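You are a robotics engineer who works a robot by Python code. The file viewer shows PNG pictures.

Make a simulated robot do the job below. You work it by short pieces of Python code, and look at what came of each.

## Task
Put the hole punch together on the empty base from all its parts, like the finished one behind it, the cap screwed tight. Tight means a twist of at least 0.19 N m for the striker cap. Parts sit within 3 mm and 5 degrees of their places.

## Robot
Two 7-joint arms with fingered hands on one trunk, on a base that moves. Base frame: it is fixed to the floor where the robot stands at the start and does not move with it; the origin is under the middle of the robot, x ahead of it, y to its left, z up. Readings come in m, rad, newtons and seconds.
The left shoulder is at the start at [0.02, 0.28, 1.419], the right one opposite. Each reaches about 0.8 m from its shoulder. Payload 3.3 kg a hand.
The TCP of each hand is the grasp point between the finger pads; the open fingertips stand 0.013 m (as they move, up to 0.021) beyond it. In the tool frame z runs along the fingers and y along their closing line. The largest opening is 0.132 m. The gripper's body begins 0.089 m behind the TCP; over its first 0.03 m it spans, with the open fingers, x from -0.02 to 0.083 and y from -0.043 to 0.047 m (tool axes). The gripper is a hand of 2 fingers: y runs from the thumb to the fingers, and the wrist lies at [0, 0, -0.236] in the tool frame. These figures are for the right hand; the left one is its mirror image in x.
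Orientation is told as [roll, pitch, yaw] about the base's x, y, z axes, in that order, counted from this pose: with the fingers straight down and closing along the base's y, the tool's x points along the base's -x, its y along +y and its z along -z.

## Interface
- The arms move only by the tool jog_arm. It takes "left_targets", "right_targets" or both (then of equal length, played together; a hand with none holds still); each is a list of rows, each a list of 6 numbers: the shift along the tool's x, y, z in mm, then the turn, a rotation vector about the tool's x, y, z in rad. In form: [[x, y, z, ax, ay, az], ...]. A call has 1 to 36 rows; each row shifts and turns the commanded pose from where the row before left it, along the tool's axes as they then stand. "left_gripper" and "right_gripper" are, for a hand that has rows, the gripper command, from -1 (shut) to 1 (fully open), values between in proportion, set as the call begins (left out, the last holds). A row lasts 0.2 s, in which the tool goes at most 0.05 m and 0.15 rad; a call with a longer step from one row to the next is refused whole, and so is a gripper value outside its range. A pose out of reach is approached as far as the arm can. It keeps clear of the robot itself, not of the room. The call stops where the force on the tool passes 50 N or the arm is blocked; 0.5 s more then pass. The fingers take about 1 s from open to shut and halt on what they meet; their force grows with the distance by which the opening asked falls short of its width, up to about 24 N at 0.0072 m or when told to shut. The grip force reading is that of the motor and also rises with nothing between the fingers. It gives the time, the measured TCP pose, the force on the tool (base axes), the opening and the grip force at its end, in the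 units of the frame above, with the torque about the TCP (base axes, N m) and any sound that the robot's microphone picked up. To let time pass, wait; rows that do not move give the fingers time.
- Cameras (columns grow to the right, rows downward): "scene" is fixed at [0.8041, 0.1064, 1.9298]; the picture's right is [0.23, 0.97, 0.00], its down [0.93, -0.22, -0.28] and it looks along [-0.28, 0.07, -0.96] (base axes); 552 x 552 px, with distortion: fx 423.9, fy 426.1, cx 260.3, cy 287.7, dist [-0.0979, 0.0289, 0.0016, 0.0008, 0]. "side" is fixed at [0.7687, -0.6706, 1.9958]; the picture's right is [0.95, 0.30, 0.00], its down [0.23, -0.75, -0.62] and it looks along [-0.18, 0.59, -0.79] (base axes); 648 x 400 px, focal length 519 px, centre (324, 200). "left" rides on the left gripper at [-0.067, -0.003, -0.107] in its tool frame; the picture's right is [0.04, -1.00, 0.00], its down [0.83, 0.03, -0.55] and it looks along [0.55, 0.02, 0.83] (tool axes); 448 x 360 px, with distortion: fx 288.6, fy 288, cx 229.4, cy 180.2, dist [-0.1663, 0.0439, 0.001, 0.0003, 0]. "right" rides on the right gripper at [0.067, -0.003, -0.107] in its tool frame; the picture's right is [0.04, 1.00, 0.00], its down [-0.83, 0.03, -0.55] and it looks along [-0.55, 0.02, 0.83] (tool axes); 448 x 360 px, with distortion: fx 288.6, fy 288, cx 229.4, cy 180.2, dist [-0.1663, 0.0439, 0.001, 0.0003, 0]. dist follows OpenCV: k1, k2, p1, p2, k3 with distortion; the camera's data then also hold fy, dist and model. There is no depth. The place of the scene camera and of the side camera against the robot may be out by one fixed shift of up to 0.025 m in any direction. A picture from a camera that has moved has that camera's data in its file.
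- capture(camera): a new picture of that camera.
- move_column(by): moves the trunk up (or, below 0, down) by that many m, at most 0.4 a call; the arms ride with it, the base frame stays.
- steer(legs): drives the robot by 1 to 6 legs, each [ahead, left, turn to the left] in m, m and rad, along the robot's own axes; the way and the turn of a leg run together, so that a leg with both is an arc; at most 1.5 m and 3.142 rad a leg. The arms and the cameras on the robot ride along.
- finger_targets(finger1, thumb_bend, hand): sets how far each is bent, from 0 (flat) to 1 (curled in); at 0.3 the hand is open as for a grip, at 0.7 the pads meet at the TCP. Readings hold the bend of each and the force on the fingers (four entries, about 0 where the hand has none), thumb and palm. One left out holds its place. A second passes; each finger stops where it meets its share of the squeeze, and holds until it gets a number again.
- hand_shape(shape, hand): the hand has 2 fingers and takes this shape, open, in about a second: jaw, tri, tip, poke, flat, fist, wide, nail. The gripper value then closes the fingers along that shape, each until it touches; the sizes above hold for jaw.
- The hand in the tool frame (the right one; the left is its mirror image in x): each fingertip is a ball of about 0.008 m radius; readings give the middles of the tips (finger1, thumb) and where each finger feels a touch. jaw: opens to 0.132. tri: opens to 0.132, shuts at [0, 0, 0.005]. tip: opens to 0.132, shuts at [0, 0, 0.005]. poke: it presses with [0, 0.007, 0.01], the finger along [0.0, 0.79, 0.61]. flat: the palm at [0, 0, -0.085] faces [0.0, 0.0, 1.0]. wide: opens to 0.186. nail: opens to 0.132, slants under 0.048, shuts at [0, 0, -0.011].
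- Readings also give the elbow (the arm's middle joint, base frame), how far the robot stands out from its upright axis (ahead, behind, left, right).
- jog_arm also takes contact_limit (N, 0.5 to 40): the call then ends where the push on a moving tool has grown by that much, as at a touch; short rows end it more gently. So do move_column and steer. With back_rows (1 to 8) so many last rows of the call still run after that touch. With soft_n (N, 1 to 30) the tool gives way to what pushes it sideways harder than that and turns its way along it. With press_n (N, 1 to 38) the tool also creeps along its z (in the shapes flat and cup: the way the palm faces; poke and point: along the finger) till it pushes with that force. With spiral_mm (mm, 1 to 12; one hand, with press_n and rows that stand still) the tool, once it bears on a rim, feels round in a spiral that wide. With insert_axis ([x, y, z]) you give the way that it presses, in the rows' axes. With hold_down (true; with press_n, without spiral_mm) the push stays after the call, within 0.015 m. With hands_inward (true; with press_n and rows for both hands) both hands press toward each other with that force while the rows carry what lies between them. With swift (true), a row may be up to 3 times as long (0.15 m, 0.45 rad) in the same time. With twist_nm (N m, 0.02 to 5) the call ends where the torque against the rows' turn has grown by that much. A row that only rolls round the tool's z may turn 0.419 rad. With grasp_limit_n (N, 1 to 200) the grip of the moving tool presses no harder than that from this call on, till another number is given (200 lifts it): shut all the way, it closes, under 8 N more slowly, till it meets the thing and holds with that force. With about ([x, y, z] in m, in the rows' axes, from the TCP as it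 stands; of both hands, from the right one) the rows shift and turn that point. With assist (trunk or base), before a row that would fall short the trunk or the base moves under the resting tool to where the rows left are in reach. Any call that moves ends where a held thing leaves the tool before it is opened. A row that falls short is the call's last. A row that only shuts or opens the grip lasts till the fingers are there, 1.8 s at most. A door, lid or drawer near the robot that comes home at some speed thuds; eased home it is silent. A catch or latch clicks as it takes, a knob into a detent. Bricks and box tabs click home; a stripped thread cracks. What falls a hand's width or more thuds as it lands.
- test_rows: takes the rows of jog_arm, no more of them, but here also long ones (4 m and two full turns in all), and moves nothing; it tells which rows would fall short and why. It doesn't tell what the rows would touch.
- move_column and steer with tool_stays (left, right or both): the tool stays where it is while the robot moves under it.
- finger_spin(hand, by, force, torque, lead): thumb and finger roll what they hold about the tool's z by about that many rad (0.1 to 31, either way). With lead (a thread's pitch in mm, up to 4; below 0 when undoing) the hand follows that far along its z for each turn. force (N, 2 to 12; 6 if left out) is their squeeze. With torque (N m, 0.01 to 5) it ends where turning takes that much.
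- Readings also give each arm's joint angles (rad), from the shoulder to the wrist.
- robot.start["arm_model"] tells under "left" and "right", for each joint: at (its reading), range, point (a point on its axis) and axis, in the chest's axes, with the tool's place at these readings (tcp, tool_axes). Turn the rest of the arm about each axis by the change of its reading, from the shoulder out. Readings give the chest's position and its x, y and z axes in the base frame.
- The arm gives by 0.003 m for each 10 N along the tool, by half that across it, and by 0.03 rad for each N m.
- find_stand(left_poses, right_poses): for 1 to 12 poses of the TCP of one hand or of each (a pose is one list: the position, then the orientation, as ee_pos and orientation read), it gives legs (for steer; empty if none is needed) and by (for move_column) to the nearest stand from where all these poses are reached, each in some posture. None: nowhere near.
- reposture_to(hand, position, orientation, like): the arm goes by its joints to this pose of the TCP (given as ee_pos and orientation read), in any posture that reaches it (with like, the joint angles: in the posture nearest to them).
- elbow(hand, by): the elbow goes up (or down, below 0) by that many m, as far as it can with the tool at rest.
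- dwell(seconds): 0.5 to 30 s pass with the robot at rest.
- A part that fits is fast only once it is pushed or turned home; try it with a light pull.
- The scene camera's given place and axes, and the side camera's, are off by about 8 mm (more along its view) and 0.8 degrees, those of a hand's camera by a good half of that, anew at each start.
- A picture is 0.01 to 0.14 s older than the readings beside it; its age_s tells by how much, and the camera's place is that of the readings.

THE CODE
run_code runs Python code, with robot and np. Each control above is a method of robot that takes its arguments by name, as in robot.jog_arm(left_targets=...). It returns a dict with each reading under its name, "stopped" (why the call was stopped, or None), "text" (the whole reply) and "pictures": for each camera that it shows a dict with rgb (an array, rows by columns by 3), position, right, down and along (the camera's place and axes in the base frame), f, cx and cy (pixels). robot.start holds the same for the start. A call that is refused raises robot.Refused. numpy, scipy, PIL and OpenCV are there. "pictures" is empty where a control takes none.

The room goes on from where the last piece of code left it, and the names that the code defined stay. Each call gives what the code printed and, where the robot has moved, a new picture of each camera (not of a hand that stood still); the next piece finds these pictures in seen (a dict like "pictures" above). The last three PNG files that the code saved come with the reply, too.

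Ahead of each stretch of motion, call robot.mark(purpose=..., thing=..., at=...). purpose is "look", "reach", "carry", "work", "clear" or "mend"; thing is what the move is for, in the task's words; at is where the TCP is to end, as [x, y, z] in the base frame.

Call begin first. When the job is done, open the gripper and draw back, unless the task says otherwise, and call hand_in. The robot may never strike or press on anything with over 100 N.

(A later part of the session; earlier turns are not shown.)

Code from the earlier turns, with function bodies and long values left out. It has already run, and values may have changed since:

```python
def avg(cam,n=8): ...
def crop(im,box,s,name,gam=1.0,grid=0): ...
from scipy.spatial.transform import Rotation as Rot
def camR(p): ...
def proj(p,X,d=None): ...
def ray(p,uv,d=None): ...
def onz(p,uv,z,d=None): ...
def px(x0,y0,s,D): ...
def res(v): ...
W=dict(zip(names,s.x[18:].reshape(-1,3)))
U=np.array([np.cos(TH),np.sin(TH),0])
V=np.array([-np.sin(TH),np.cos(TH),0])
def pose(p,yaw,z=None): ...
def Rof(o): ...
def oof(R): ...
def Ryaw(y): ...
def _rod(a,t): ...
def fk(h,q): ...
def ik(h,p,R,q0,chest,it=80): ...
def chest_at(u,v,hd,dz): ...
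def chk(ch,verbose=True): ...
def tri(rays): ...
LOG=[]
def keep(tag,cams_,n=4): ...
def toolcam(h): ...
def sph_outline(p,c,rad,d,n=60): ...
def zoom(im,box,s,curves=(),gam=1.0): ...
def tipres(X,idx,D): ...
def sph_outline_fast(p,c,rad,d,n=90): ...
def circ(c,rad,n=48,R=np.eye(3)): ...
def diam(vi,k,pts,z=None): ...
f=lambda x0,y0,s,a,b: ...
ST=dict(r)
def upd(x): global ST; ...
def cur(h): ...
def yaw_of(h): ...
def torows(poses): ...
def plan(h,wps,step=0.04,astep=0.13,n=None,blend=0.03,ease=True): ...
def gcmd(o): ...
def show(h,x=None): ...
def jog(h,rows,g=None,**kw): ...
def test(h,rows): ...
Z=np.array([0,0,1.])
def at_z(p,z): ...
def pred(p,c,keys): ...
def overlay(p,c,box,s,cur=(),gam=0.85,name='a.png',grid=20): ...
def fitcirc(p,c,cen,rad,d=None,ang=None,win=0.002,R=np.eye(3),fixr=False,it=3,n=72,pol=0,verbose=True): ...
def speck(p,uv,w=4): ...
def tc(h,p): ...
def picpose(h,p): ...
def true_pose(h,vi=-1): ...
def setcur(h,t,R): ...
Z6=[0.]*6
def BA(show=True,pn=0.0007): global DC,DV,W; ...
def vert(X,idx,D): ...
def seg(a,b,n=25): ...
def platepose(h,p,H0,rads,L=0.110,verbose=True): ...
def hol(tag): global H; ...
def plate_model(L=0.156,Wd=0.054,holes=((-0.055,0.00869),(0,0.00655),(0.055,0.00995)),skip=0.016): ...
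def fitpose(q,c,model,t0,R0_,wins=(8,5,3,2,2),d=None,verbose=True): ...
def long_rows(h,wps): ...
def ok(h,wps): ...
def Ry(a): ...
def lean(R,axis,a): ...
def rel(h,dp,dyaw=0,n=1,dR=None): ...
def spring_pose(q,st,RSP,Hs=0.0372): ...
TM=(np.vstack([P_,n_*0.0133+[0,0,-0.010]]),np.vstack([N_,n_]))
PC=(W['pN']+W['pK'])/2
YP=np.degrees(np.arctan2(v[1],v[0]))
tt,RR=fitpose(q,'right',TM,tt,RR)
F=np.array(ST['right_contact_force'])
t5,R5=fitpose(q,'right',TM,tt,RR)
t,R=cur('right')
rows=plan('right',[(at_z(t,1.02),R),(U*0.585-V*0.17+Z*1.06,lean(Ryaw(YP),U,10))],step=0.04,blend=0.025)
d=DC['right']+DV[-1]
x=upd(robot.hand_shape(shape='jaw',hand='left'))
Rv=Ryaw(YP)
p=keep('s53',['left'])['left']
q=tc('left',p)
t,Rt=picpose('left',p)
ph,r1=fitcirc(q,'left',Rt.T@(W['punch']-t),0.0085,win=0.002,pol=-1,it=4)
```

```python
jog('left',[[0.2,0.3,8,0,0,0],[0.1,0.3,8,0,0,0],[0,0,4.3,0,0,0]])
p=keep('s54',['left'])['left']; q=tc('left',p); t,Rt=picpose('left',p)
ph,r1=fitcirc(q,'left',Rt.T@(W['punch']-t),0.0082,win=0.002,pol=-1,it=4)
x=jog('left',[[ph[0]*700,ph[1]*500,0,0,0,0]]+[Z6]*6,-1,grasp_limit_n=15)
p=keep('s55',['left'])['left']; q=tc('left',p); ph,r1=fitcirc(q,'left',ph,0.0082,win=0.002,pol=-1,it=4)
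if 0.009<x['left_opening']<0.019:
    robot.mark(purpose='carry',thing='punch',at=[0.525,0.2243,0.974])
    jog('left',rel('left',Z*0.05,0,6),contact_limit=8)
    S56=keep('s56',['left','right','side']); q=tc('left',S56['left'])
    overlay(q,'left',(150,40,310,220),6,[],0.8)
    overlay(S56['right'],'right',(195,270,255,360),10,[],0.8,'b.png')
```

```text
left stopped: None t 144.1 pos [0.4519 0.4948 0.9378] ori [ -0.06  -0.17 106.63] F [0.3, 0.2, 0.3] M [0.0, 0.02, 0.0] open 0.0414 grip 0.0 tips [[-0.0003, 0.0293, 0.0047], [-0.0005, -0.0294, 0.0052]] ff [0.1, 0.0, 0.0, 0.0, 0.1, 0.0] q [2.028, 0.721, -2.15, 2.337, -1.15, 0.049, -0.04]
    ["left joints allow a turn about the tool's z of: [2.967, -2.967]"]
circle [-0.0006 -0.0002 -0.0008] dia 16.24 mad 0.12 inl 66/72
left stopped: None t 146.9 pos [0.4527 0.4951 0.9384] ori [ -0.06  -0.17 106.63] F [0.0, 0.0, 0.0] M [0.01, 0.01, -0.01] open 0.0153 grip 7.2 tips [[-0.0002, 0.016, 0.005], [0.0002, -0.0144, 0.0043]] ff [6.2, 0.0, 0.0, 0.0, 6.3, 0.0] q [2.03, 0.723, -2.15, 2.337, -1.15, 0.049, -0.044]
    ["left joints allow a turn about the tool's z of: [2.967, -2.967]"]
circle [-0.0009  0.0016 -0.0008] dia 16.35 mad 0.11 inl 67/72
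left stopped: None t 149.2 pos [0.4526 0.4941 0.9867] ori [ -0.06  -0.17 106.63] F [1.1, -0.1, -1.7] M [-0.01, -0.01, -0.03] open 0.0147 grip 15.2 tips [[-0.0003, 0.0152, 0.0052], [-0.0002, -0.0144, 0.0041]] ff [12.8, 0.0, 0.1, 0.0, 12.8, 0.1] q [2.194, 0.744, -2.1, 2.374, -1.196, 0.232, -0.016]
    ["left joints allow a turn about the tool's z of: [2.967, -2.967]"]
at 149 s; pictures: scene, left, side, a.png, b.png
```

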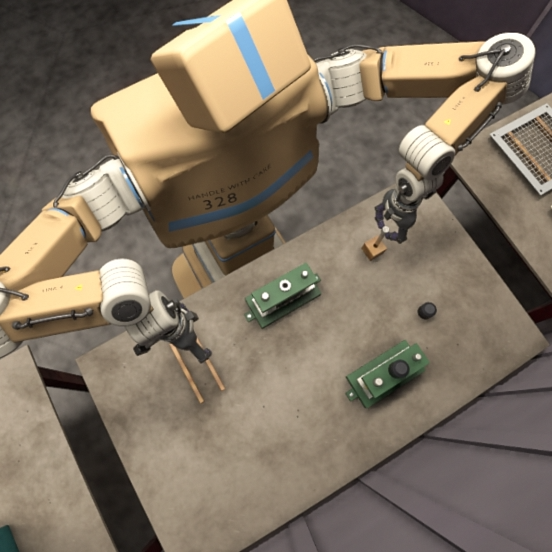

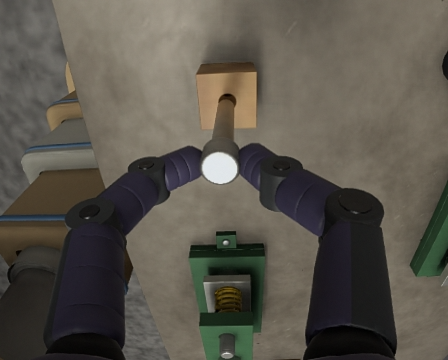

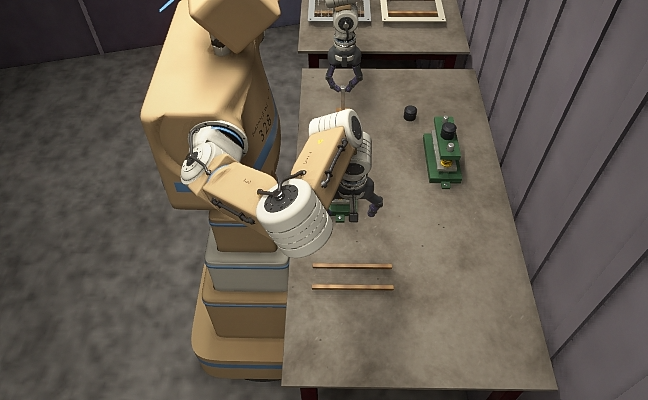

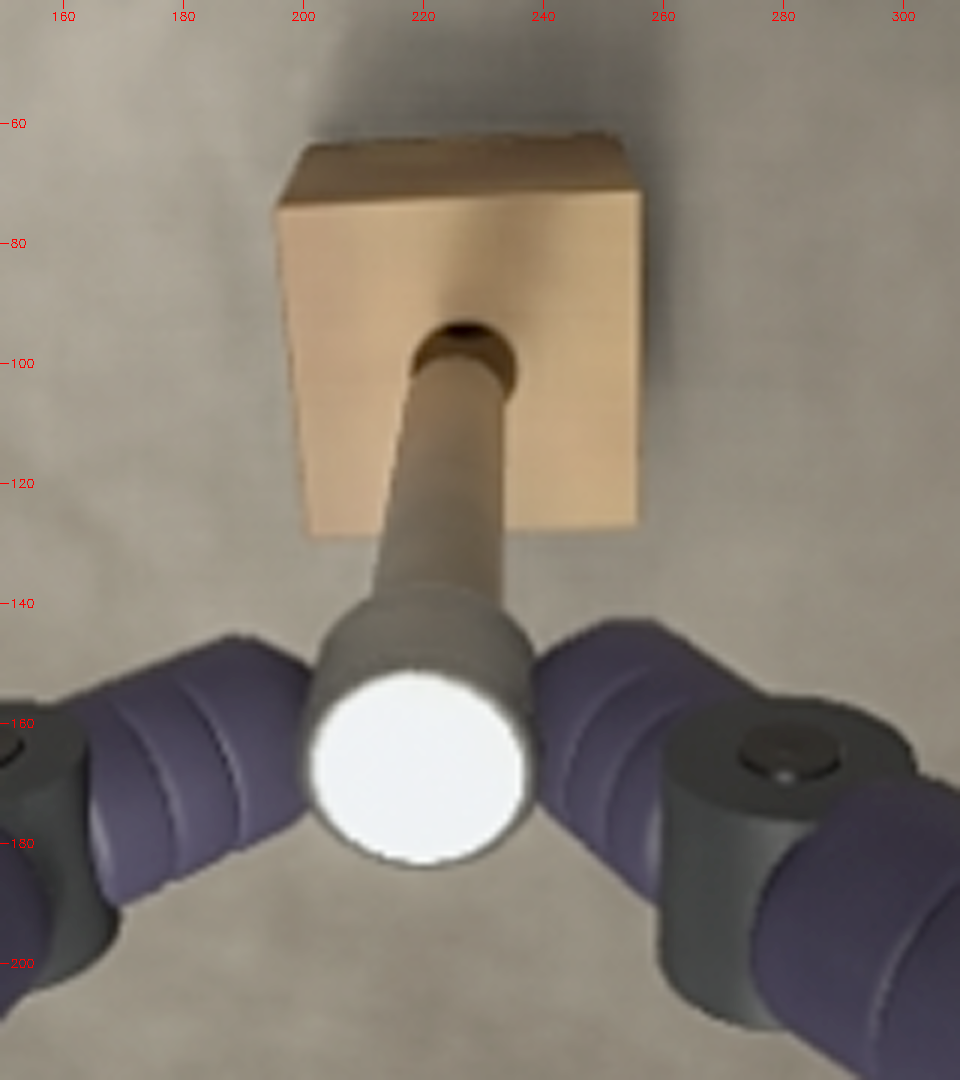

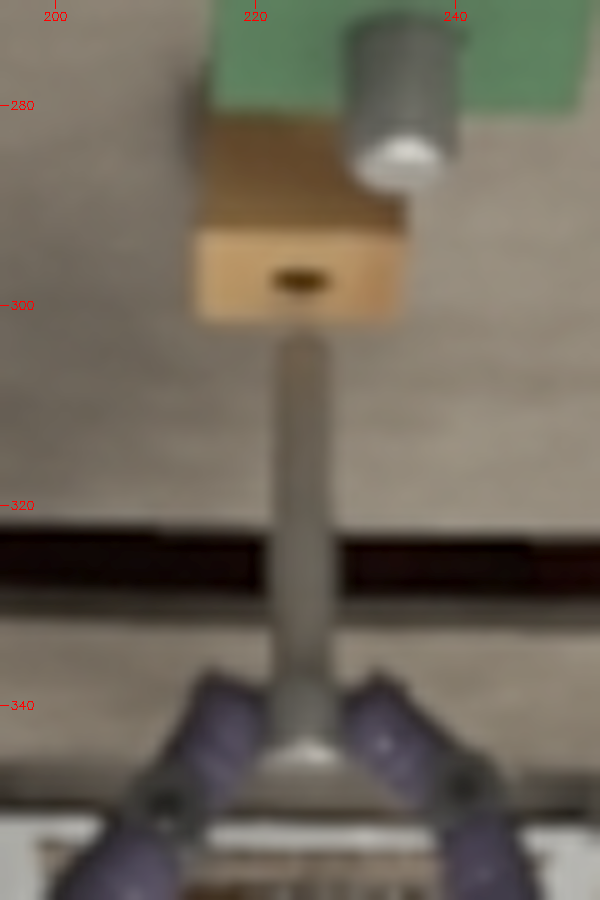

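```python
t,Rt=picpose('left',S56['left']); ph,r1=fitcirc(q,'left',ph,0.0082,win=0.0015,pol=-1)
pr=S56['right']
for L in(0.078,0.082,0.086,0.09):
    tip=t+Rt@(ph+[0,0,L]); uv=proj(pr,circ(tip,0.0055),DC['right']); 
    c1,_=fitcirc(q,'left',ph+[0,0,L],0.0055,ang=180+np.arange(-75,76,5),fixr=True,win=0.002,verbose=False)
    print(L,'right cam tip top v',uv[:,1].min().round(1),'left-cam tip',c1*1000)
print('head in right cam',proj(pr,t+Rt@ph,DC['right']),'block hole',proj(pr,at_z(W['punch'],0.889),DC['right']))
NK=at_z(PC,0.9605)
p0,_=cur('left'); tg=at_z(NK-Rv@ph,1.066)
rows=plan('left',[(at_z(p0,1.03),Rv),(at_z(p0*0.6+tg*0.4,1.072),Rv),(at_z(tg,1.072),Rv),(at_z(tg,1.062),Rv)],step=0.028,blend=0.03)
if test('left',rows).startswith('every'):
    jog('left',rows)
    S57=keep('s57',['left','right']); p=S57['left']
    overlay(p,'left',(150,0,310,200),6,[proj(p,circ(NK,0.0133),DC['left']),proj(p,circ(W['pN'],0.0055),DC['left'])],0.8)
    overlay(S57['right'],'right',(205,220,275,360),8,[proj(S57['right'],circ(NK,0.0133),DC['right'])],0.8,'b.png')
```

```text
circle [-0.0011  0.0016 -0.0008] dia 16.38 mad 0.10 inl 69/72
0.078 right cam tip top v 306.8 left-cam tip [-3.3344  0.0536 77.1628]
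0.082 right cam tip top v 304.9 left-cam tip [-2.1093  0.1697 81.1628]
0.086 right cam tip top v 303.1 left-cam tip [-0.865   0.2804 85.1628]
0.09 right cam tip top v 301.3 left-cam tip [ 0.3668  0.4015 89.1628]
head in right cam [[224.8597 345.9278]] block hole [[224.9282 297.8886]]
test: every row is in reach
left fingertips at the last pose, as now bent (base frame): [[0.513, 0.22, 1.059], [0.541, 0.229, 1.06]]
left stopped: None t 152.4 pos [0.5277 0.2231 1.0644] ori [  0.17   0.29 106.63] F [0.3, 0.4, -0.7] M [0.0, -0.03, 0.04] open 0.0147 grip 15.0 tips [[-0.0003, 0.0152, 0.0052], [-0.0002, -0.0144, 0.0041]] ff [12.6, 0.0, 0.1, 0.0, 12.7, 0.1] q [2.281, -0.157, -1.777, 1.749, -1.103, 0.614, 0.412]
    ["left joints allow a turn about the tool's z of: [3.665, -2.618]"]
at 152 s; pictures: scene, left, side, a.png, b.png
```

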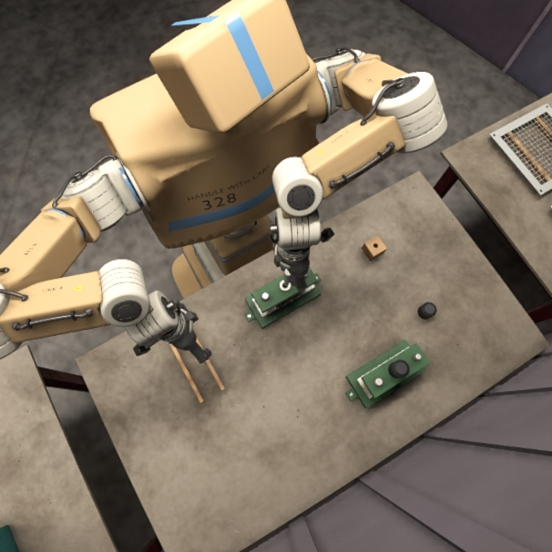

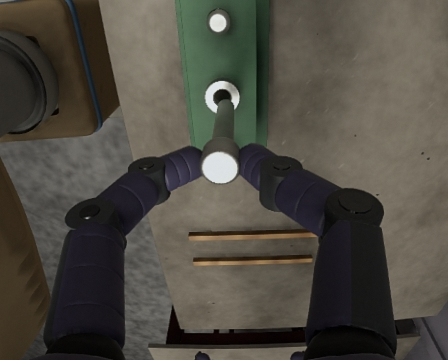

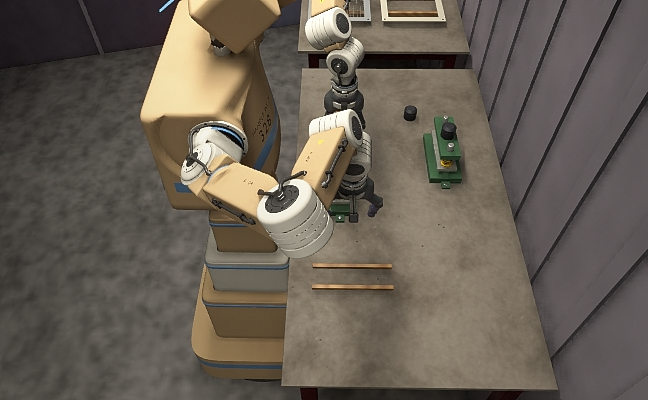

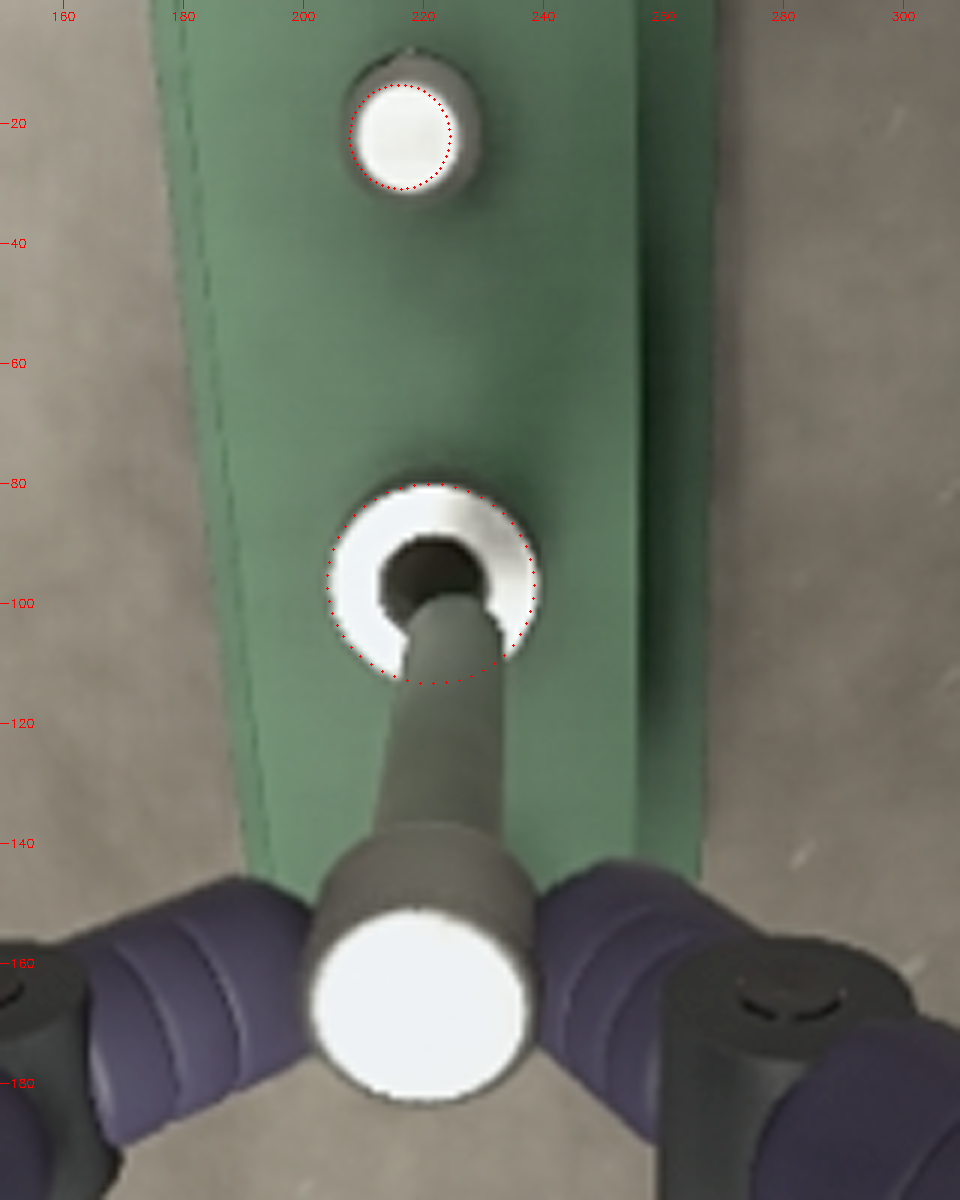

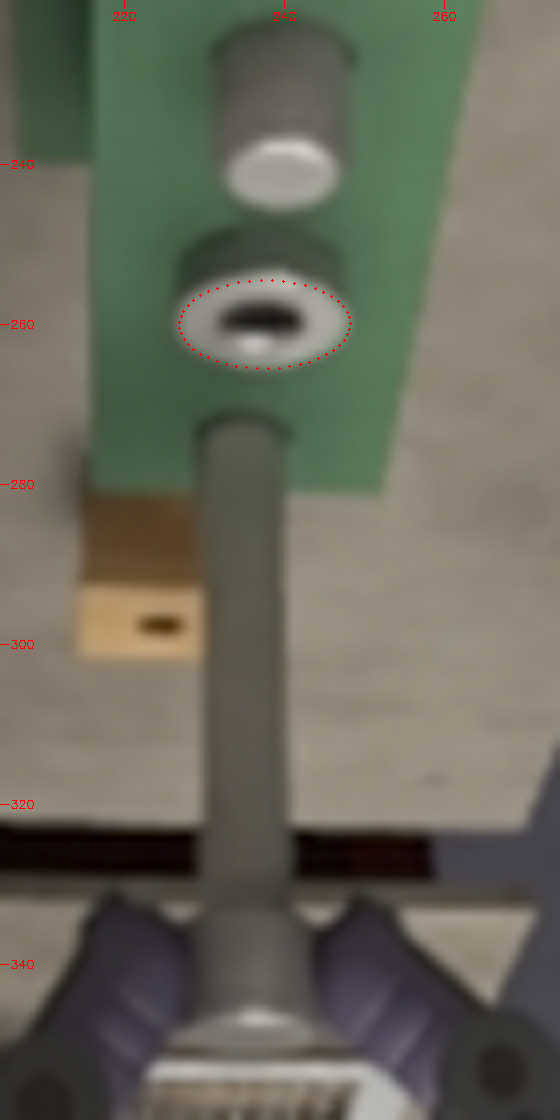

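```python
q=tc('left',p); t,Rt=picpose('left',p); L=0.086
def punch_pose(q):
    ph_,r1=fitcirc(q,'left',ph,0.0082,win=0.0015,pol=-1,verbose=False)
    tp,_=fitcirc(q,'left',ph_+[0.0002,-0.0013,L],0.0056,ang=180+np.arange(-75,76,5),fixr=True,win=0.0015,verbose=False)
    print('head',ph_*1000,'tip',tp*1000); return ph_,tp
ph,tp=punch_pose(q)
nk,_=fitcirc(q,'left',Rt.T@(NK-t),0.0135,win=0.0015,pol=-1,ang=180+np.arange(-130,131,5)); print('neck - tip',(nk-tp)*1000)
ax=Rt@(tp-ph)/L; print('axis',ax@U,ax@V)
dR=Rot.from_rotvec(np.cross(ax,-Z)).as_matrix(); R1=dR@Rt
t1=t+Rt@nk+Z*0.004-R1@tp
setcur('left',t,Rt)
jog('left',plan('left',[(t1,R1)],n=4,ease=False))
S58=keep('s58',['left','right']); p=S58['left']; q=tc('left',p); t,Rt=picpose('left',p)
nk,_=fitcirc(q,'left',Rt.T@(NK-t),0.0135,win=0.0015,pol=-1,ang=180+np.arange(-130,131,5))
e=Rt@(nk-tp); print('neck - tip u,v,z',e@U*1000,e@V*1000,e[2]*1000)
overlay(q,'left',(190,70,260,150),10,[proj(q,circ(nk,0.0135),DC['left']),proj(q,circ(tp,0.0056),DC['left'])],0.8)
overlay(S58['right'],'right',(215,235,265,295),14,[],0.8,'b.png')
```

```text
head [-1.2188  1.4809 -0.8372] tip [-0.899   0.4    85.1628]
circle [-0.0015  0.0033  0.1046] dia 26.38 mad 0.09 inl 52/53
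neck - tip [-0.553   2.9427 19.4304]
axis 0.009558078488155403 -0.0093231587049594
left stopped: None t 154.1 pos [0.5252 0.2243 1.0501] ori [  0.69  -0.06 106.63] F [0.0, -0.4, -0.5] M [0.02, -0.02, 0.03] open 0.0147 grip 15.3 tips [[-0.0003, 0.0152, 0.0052], [-0.0002, -0.0144, 0.0041]] ff [12.6, 0.0, 0.1, 0.1, 12.6, 0.0] q [2.244, -0.164, -1.792, 1.765, -1.093, 0.574, 0.426]
    ["left joints allow a turn about the tool's z of: [3.316, -2.618]"]
circle [-0.0004  0.001   0.089 ] dia 26.59 mad 0.10 inl 50/53
neck - tip u,v,z -0.6390831024701535 -0.5471645999444116 -3.8714279824509066
at 154 s; pictures: scene, left, side, a.png, b.png
```

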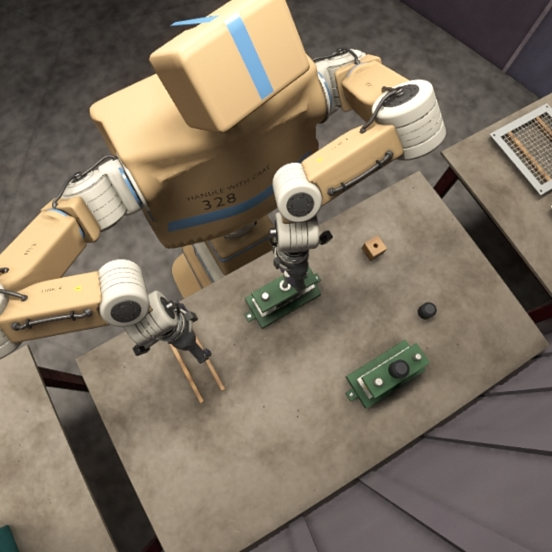

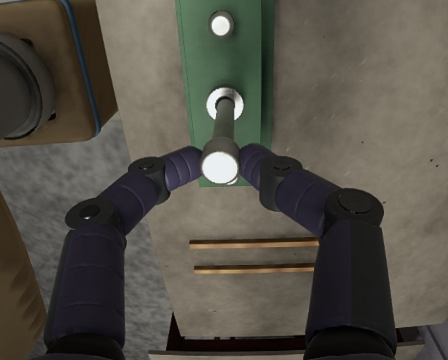

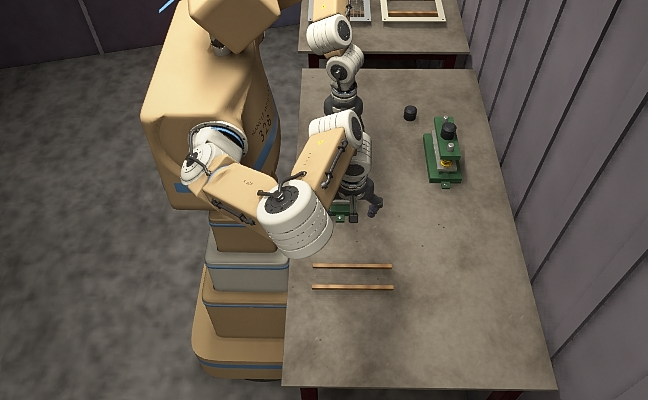

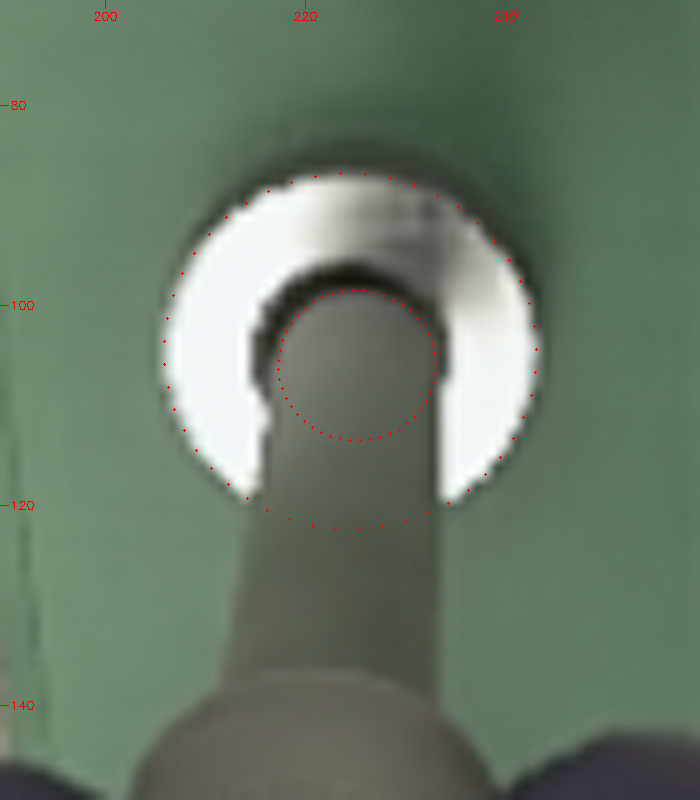

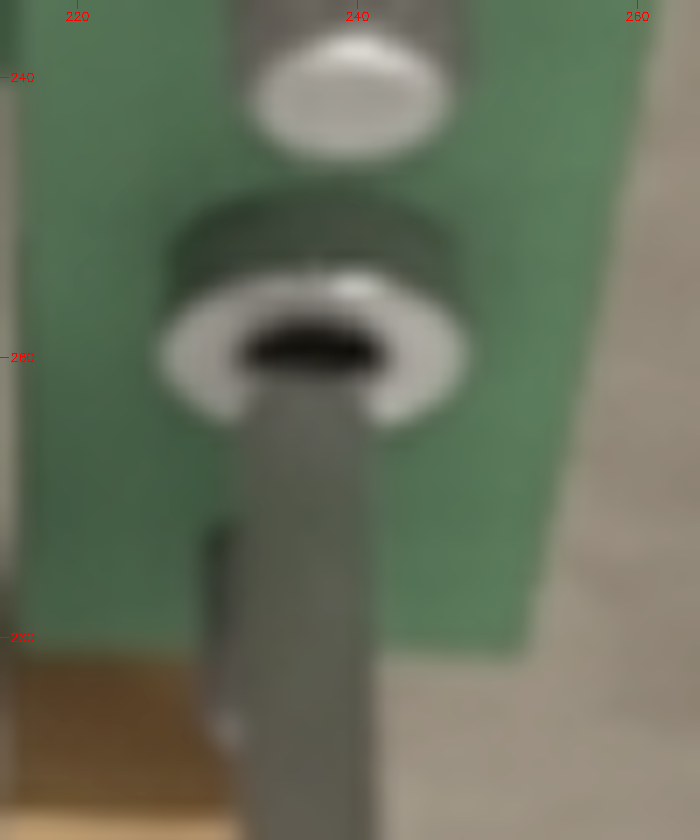

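```python
rows=rel('left',-U*0.0006-V*0.0006-Z*0.001,0,1)+rel('left',-Z*0.009,0,4)+rel('left',-Z*0.05,0,10)+rel('left',-Z*0.02,0,9)
x=jog('left',rows,contact_limit=3.5)
S59=keep('s59',['left','right']); p=S59['left']; q=tc('left',p); t,Rt=picpose('left',p)
ph2,r1=fitcirc(q,'left',ph,0.0082,win=0.0015,pol=-1); print('head top',t+Rt@ph2)
overlay(q,'left',(160,100,290,220),7,[],0.8)
overlay(S59['right'],'right',(205,225,275,300),12,[],0.8,'b.png')
```

```text
left stopped: stopped in row 24 (left hand): the force on the tool changed by as much as was asked; the commanded pose now lies on the row's line, as far along as the tool got t 159.4 pos [0.5266 0.2231 0.9753] ori [  0.74  -0.17 106.63] F [1.5, -1.8, -0.1] M [-0.02, 0.01, 0.04] open 0.0123 grip 14.9 tips [[-0.0004, 0.0109, 0.0036], [0.0008, -0.0106, 0.0039]] ff [11.9, 0.0, 0.1, 0.0, 11.8, 0.0] q [2.072, -0.22, -1.899, 1.778, -1.04, 0.382, 0.45]
    ["left joints allow a turn about the tool's z of: [0.524, -2.618]", "stopped in row 24 (left hand): the force on the tool changed by as much as was asked; the commanded pose now lies on the row's line, as far along as the tool got"]
circle [-0.0023  0.001  -0.0008] dia 16.45 mad 0.12 inl 51/72
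head top [0.5245 0.2241 0.9767]
at 159 s; pictures: scene, left, side, a.png, b.png
```

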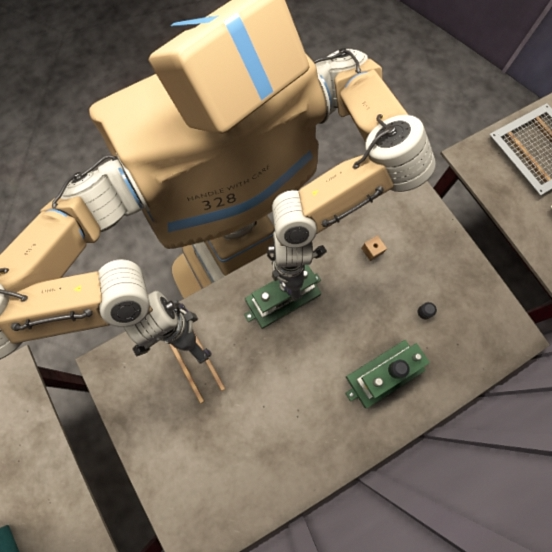

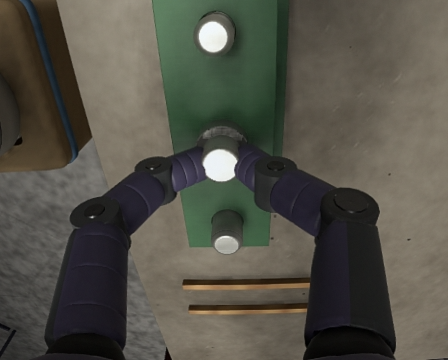

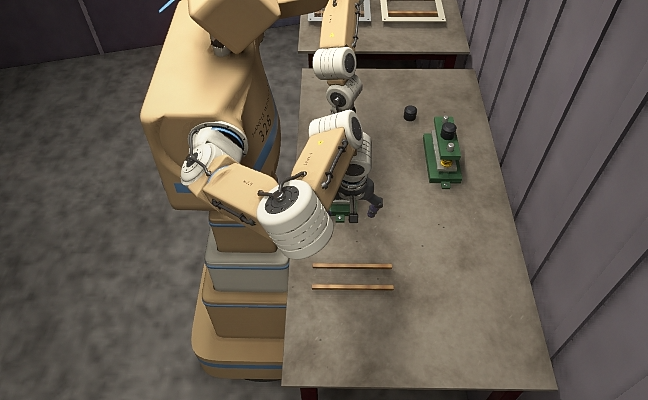

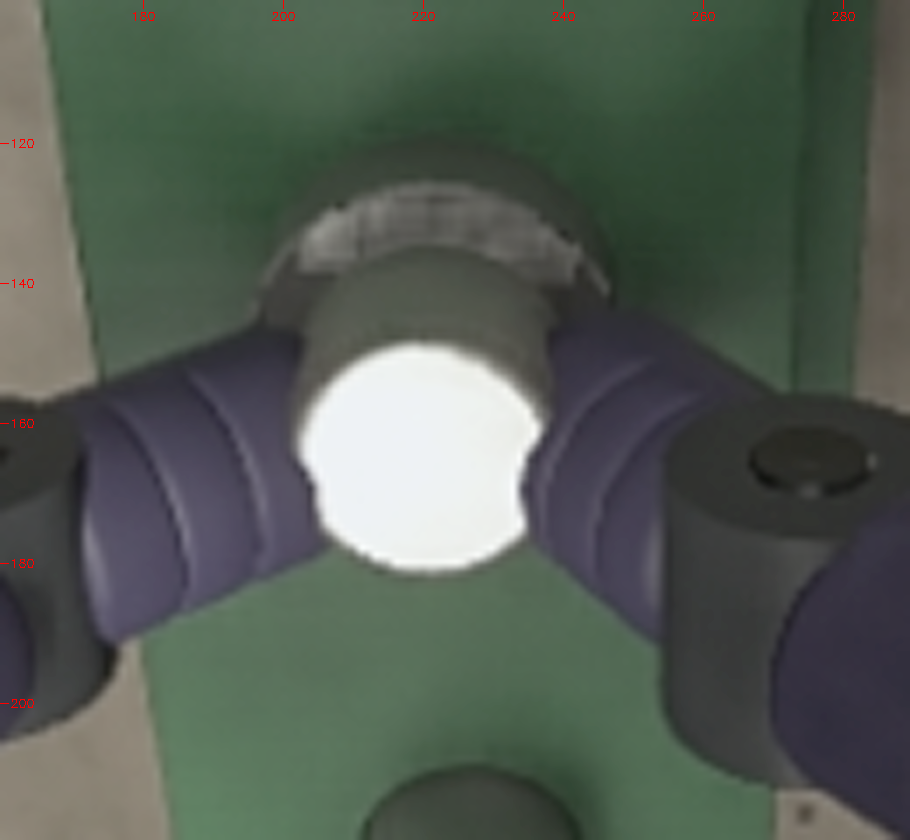

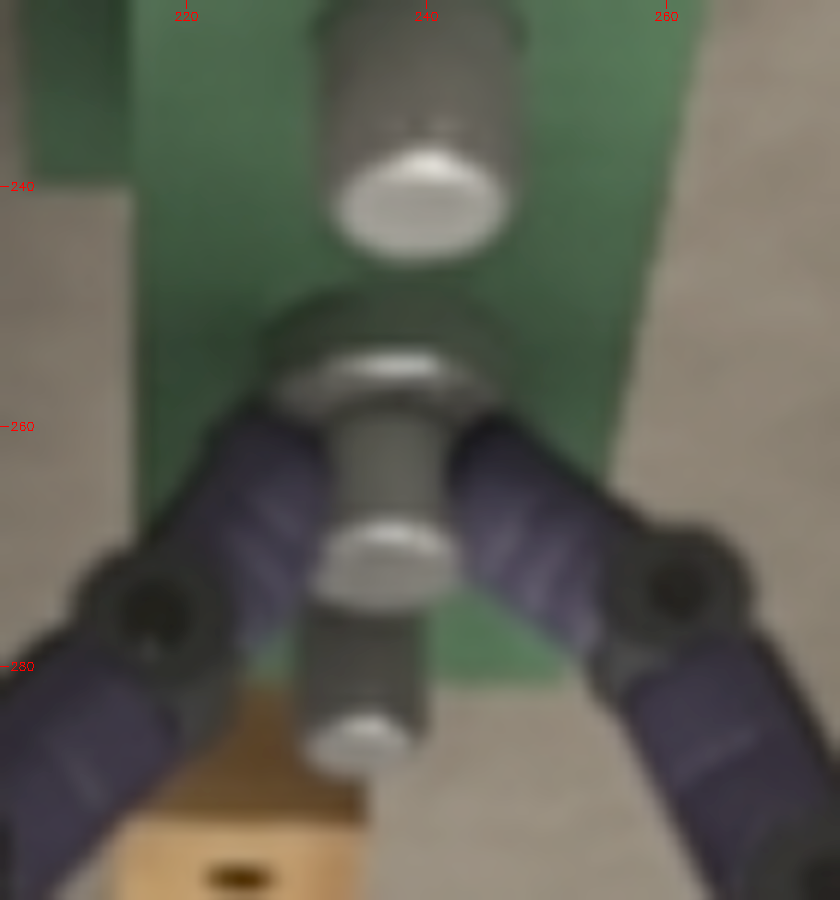

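```python
robot.mark(purpose='clear',thing='punch',at=[0.526,0.224,1.02])
jog('left',[[0,0,-0.5,0,0,0],Z6],gcmd(0.056))
S60=keep('s60',['left','right']); p=S60['left']; q=tc('left',p); t,Rt=picpose('left',p)
ph3,r1=fitcirc(q,'left',ph2+[-0.002,0,0],0.0082,win=0.002,pol=-1); o_,v_=ray(q,proj(q,ph3,DC['left'])[0],DC['left']); ph4=o_+(ph3-o_)*0.00818/r1
print('head top by size',t+Rt@ph4)
nk,_=fitcirc(q,'left',Rt.T@(NK-t),0.0133,win=0.0015,ang=180+np.arange(-110,111,5)); print('neck',t+Rt@nk)
s_=(nk[0]-o_[0])/v_[0]; print('head over neck if centred (mm)',(nk-(o_+s_*v_))*1000)
overlay(q,'left',(160,100,290,220),7,[proj(q,circ(nk,0.0133),DC['left']),proj(q,circ(nk,0.009),DC['left'])],0.8)
overlay(S60['right'],'right',(205,225,275,300),12,[],0.8,'b.png')
```

```text
left stopped: None t 160.7 pos [0.526  0.2241 0.975 ] ori [  0.74  -0.17 106.63] F [-0.6, -0.3, 0.0] M [0.02, 0.04, 0.0] open 0.0565 grip 0.1 tips [[-0.0001, 0.036, 0.0049], [0.0003, -0.0361, 0.005]] ff [0.0, 0.0, 0.0, 0.0, 0.0, 0.0] q [2.07, -0.22, -1.899, 1.778, -1.042, 0.382, 0.449]
    ["left joints allow a turn about the tool's z of: [0.524, -2.618]"]
circle [-0.002   0.0007 -0.0008] dia 16.10 mad 0.11 inl 64/72
head top by size [0.5244 0.2245 0.975 ]
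circle [-0.0002  0.0009  0.0155] dia 26.83 mad 0.09 inl 42/45
neck [0.5244 0.2237 0.9605]
head over neck if centred (mm) [-0.     -0.0193 13.2381]
at 161 s; pictures: scene, left, side, a.png, b.png
```

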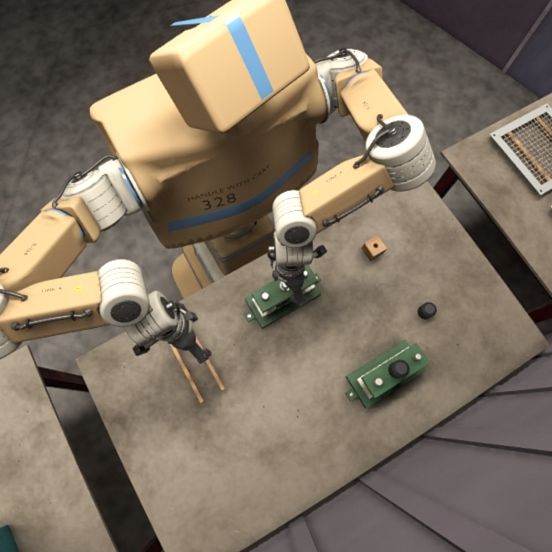

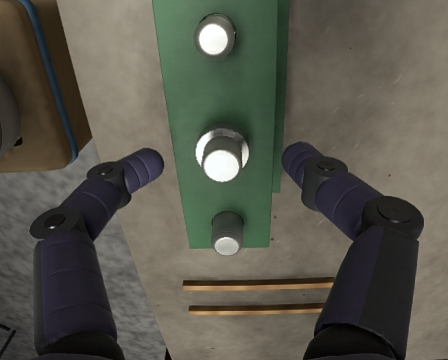

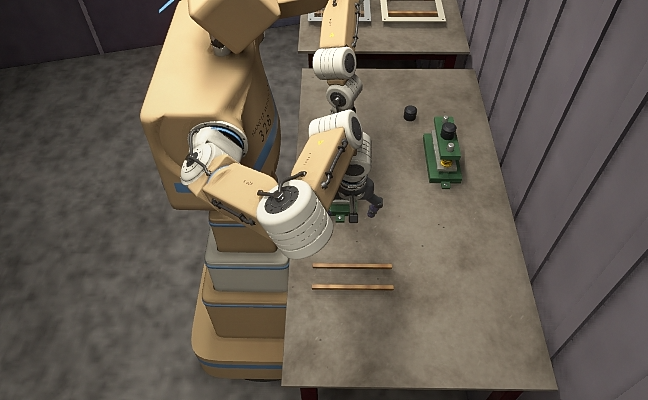

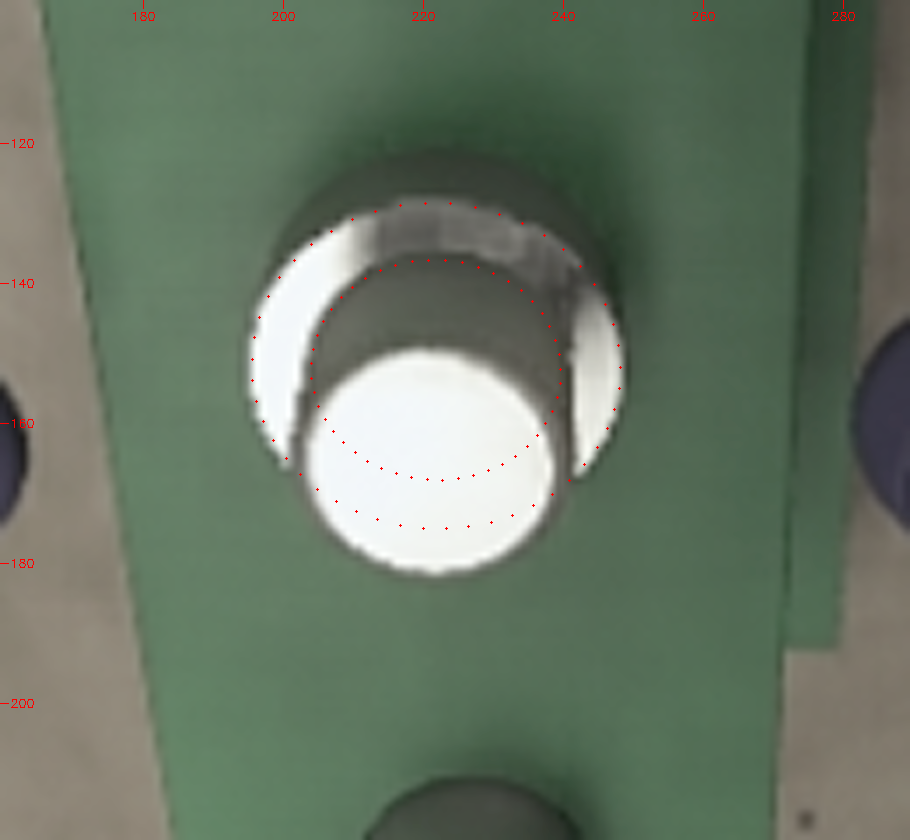

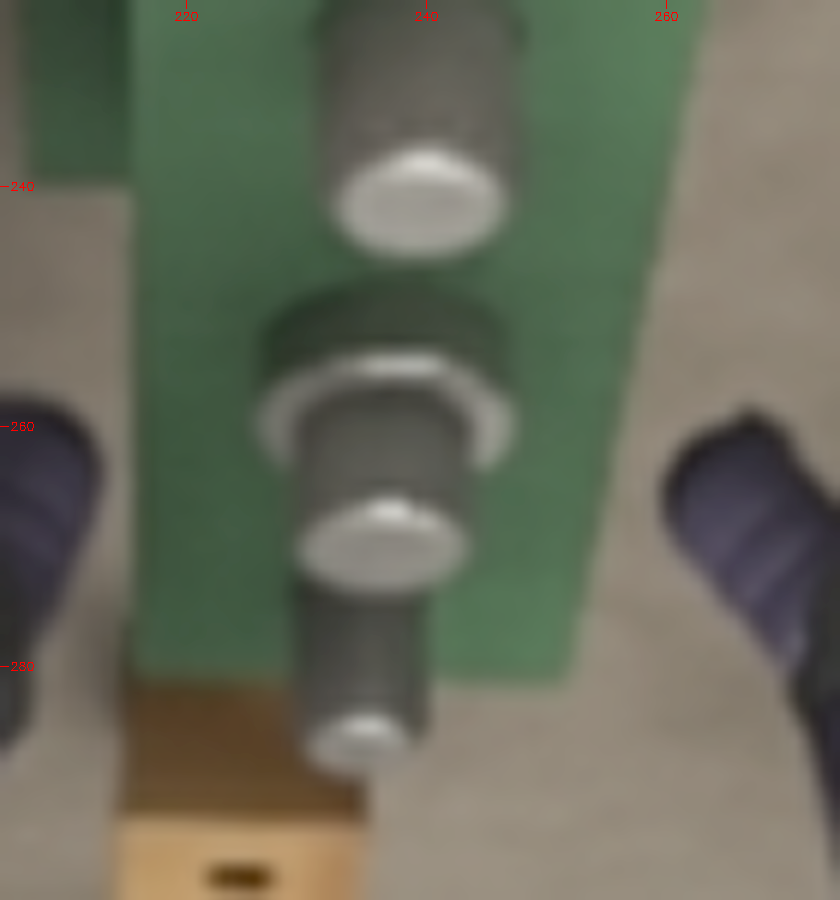

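```python
t,R=cur('left')
for y0 in (240,215):
    print(y0,ok('left',[(at_z(t,1.02),R),(at_z(W['cap'],0.95),Ryaw(180)),(at_z(W['cap'],0.92),Ryaw(y0)),(at_z(W['cap'],0.875),Ryaw(y0)),(at_z(W['cap'],1.02),Ryaw(y0)),(at_z(PC,1.02),Ryaw(y0)),(at_z(PC,0.985),Ryaw(y0))]))
for zz in (0.98,0.99):
  for y1 in (70,40,0,-30,-70):
    print(zz,y1,robot.test_rows(left_targets=long_rows('left',[(at_z(PC,zz),Ryaw(106)),(at_z(PC,zz),Ryaw((106+y1)/2)),(at_z(PC,zz),Ryaw(y1))]))['text'].split('\n')[0][:200])
```

```text
240 ok
215 ok
0.98 70 every row is in reach
0.98 40 every row is in reach
0.98 0 every row is in reach
0.98 -30 every row is in reach
0.98 -70 every row is in reach
0.99 70 every row is in reach
0.99 40 every row is in reach
0.99 0 every row is in reach
0.99 -30 every row is in reach
0.99 -70 every row is in reach
at 161 s; pictures: scene, side
```

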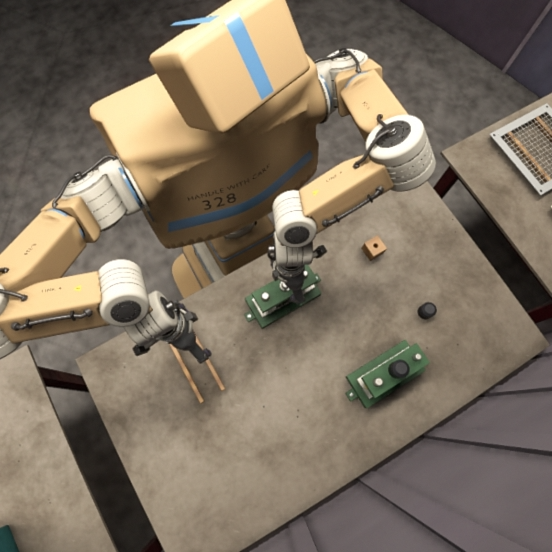

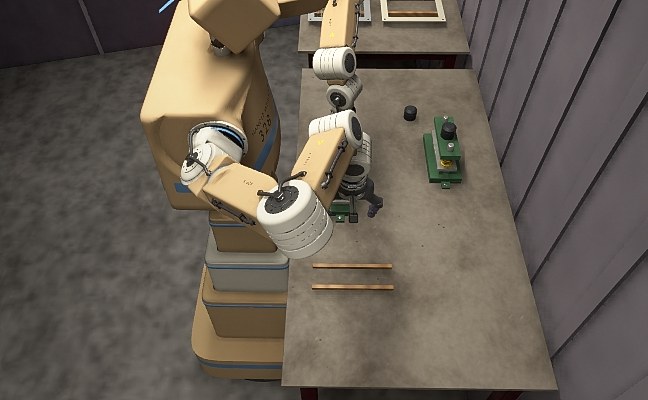

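```python
t,R=cur('left'); Rc=Ryaw(238)
rows=plan('left',[(at_z(t,1.01),R),(at_z(t*0.35+W['cap']*0.65,1.0),Ryaw(195)),(at_z(W['cap'],0.915),Rc)],step=0.04,astep=0.14,blend=0.02)
print(len(rows))
if test('left',rows).startswith('every'):
    robot.mark(purpose='reach',thing='striker cap',at=[float(W['cap'][0]),float(W['cap'][1]),0.876])
    jog('left',rows)
    S61=keep('s61',['left']); p=S61['left']
    overlay(p,'left',(160,50,300,200),7,[proj(p,circ(W['cap'],0.011),DC['left']),proj(p,circ(at_z(W['cap'],0.85),0.0175),DC['left'])],0.5)
```

```text
19
test: every row is in reach
left fingertips at the last pose, as now bent (base frame): [[0.681, 0.561, 0.91], [0.619, 0.599, 0.91]]
left stopped: None t 165.6 pos [0.6503 0.5799 0.9148] ori [  -0.17   -0.06 -121.87] F [-0.3, 0.6, 0.4] M [0.01, 0.01, -0.03] open 0.0559 grip 0.1 tips [[-0.0001, 0.036, 0.0049], [0.0003, -0.0361, 0.005]] ff [0.0, 0.1, 0.0, 0.1, 0.1, 0.1] q [1.751, 0.354, -2.117, 1.009, -1.227, 0.384, 1.403]
    ["left joints allow a turn about the tool's z of: [4.712, -1.745]"]
at 166 s; pictures: scene, left, side, a.png
```

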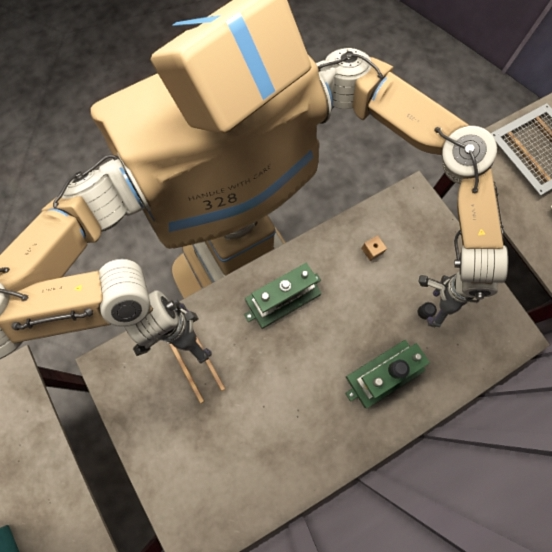

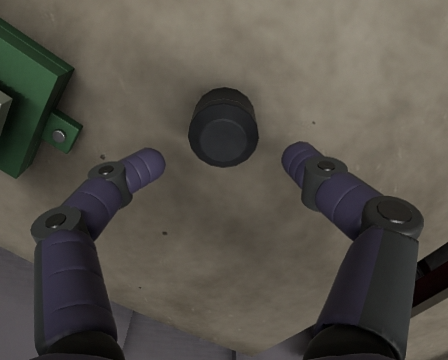

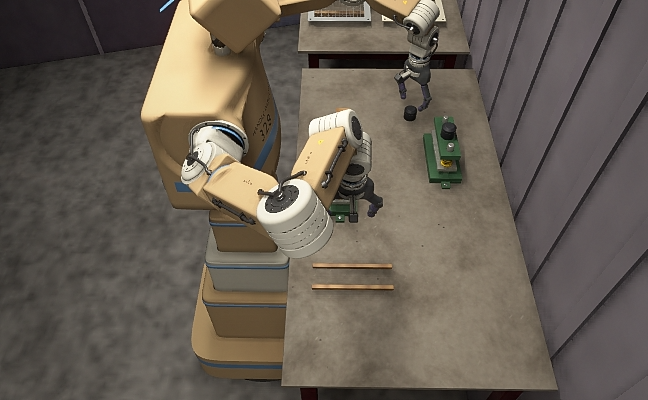

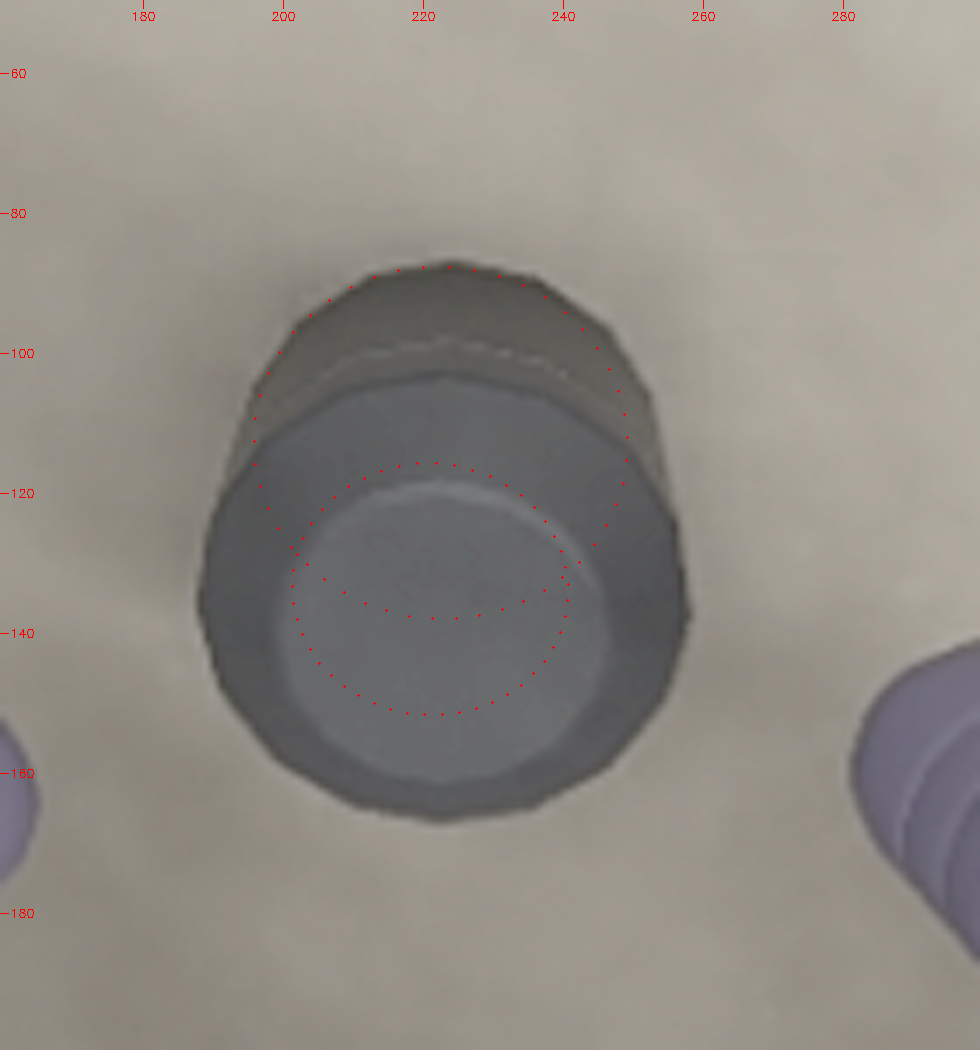

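```python
q=tc('left',p); t,Rt=picpose('left',p); Rw=Rt.T@np.diag([1,-1,-1.]); dn=Rw[:,2]
a0=np.degrees(np.arctan2(*(Rw.T@np.array([-1,0,0]))[[1,0]]))
cb,rb=fitcirc(q,'left',Rt.T@(at_z(W['cap'],0.85)-t)+[0,-0.001,0],0.019,ang=a0+np.arange(-75,76,3),R=Rw,win=0.002,pol=1)
for hh in(0.028,0.030,0.032,0.034,0.036):
    c1,r1=fitcirc(q,'left',cb-dn*hh,rb,R=Rw,win=0.003,pol=1,verbose=False,ang=a0+np.arange(80,281,3)); print('shoulder',hh,Rw.T@(c1-cb)*1000,'dia',round(r1*2000,1))
for hh in(0.036,0.038,0.04):
    c1,r1=fitcirc(q,'left',cb-dn*hh,0.0125,R=Rw,win=0.002,pol=-1,verbose=False); print('top',hh,Rw.T@(c1-cb)*1000,'dia',round(r1*2000,1))
```

```text
circle [0.0002 0.001  0.067 ] dia 39.94 mad 0.14 inl 46/51
shoulder 0.028 [  0.9238  -1.3264 -28.    ] dia 40.6
shoulder 0.03 [  0.3521  -0.5853 -30.    ] dia 40.1
shoulder 0.032 [ -0.2288   0.1576 -32.    ] dia 39.5
shoulder 0.034 [ -0.8012   0.8948 -34.    ] dia 39.0
shoulder 0.036 [ -1.3802   1.6287 -36.    ] dia 38.5
top 0.036 [ -0.0746  -0.1103 -36.    ] dia 26.1
top 0.038 [ -0.6618   0.6448 -38.    ] dia 25.7
top 0.04 [ -1.2555   1.4033 -40.    ] dia 25.3
at 166 s; pictures: none, as the robot has not moved
```

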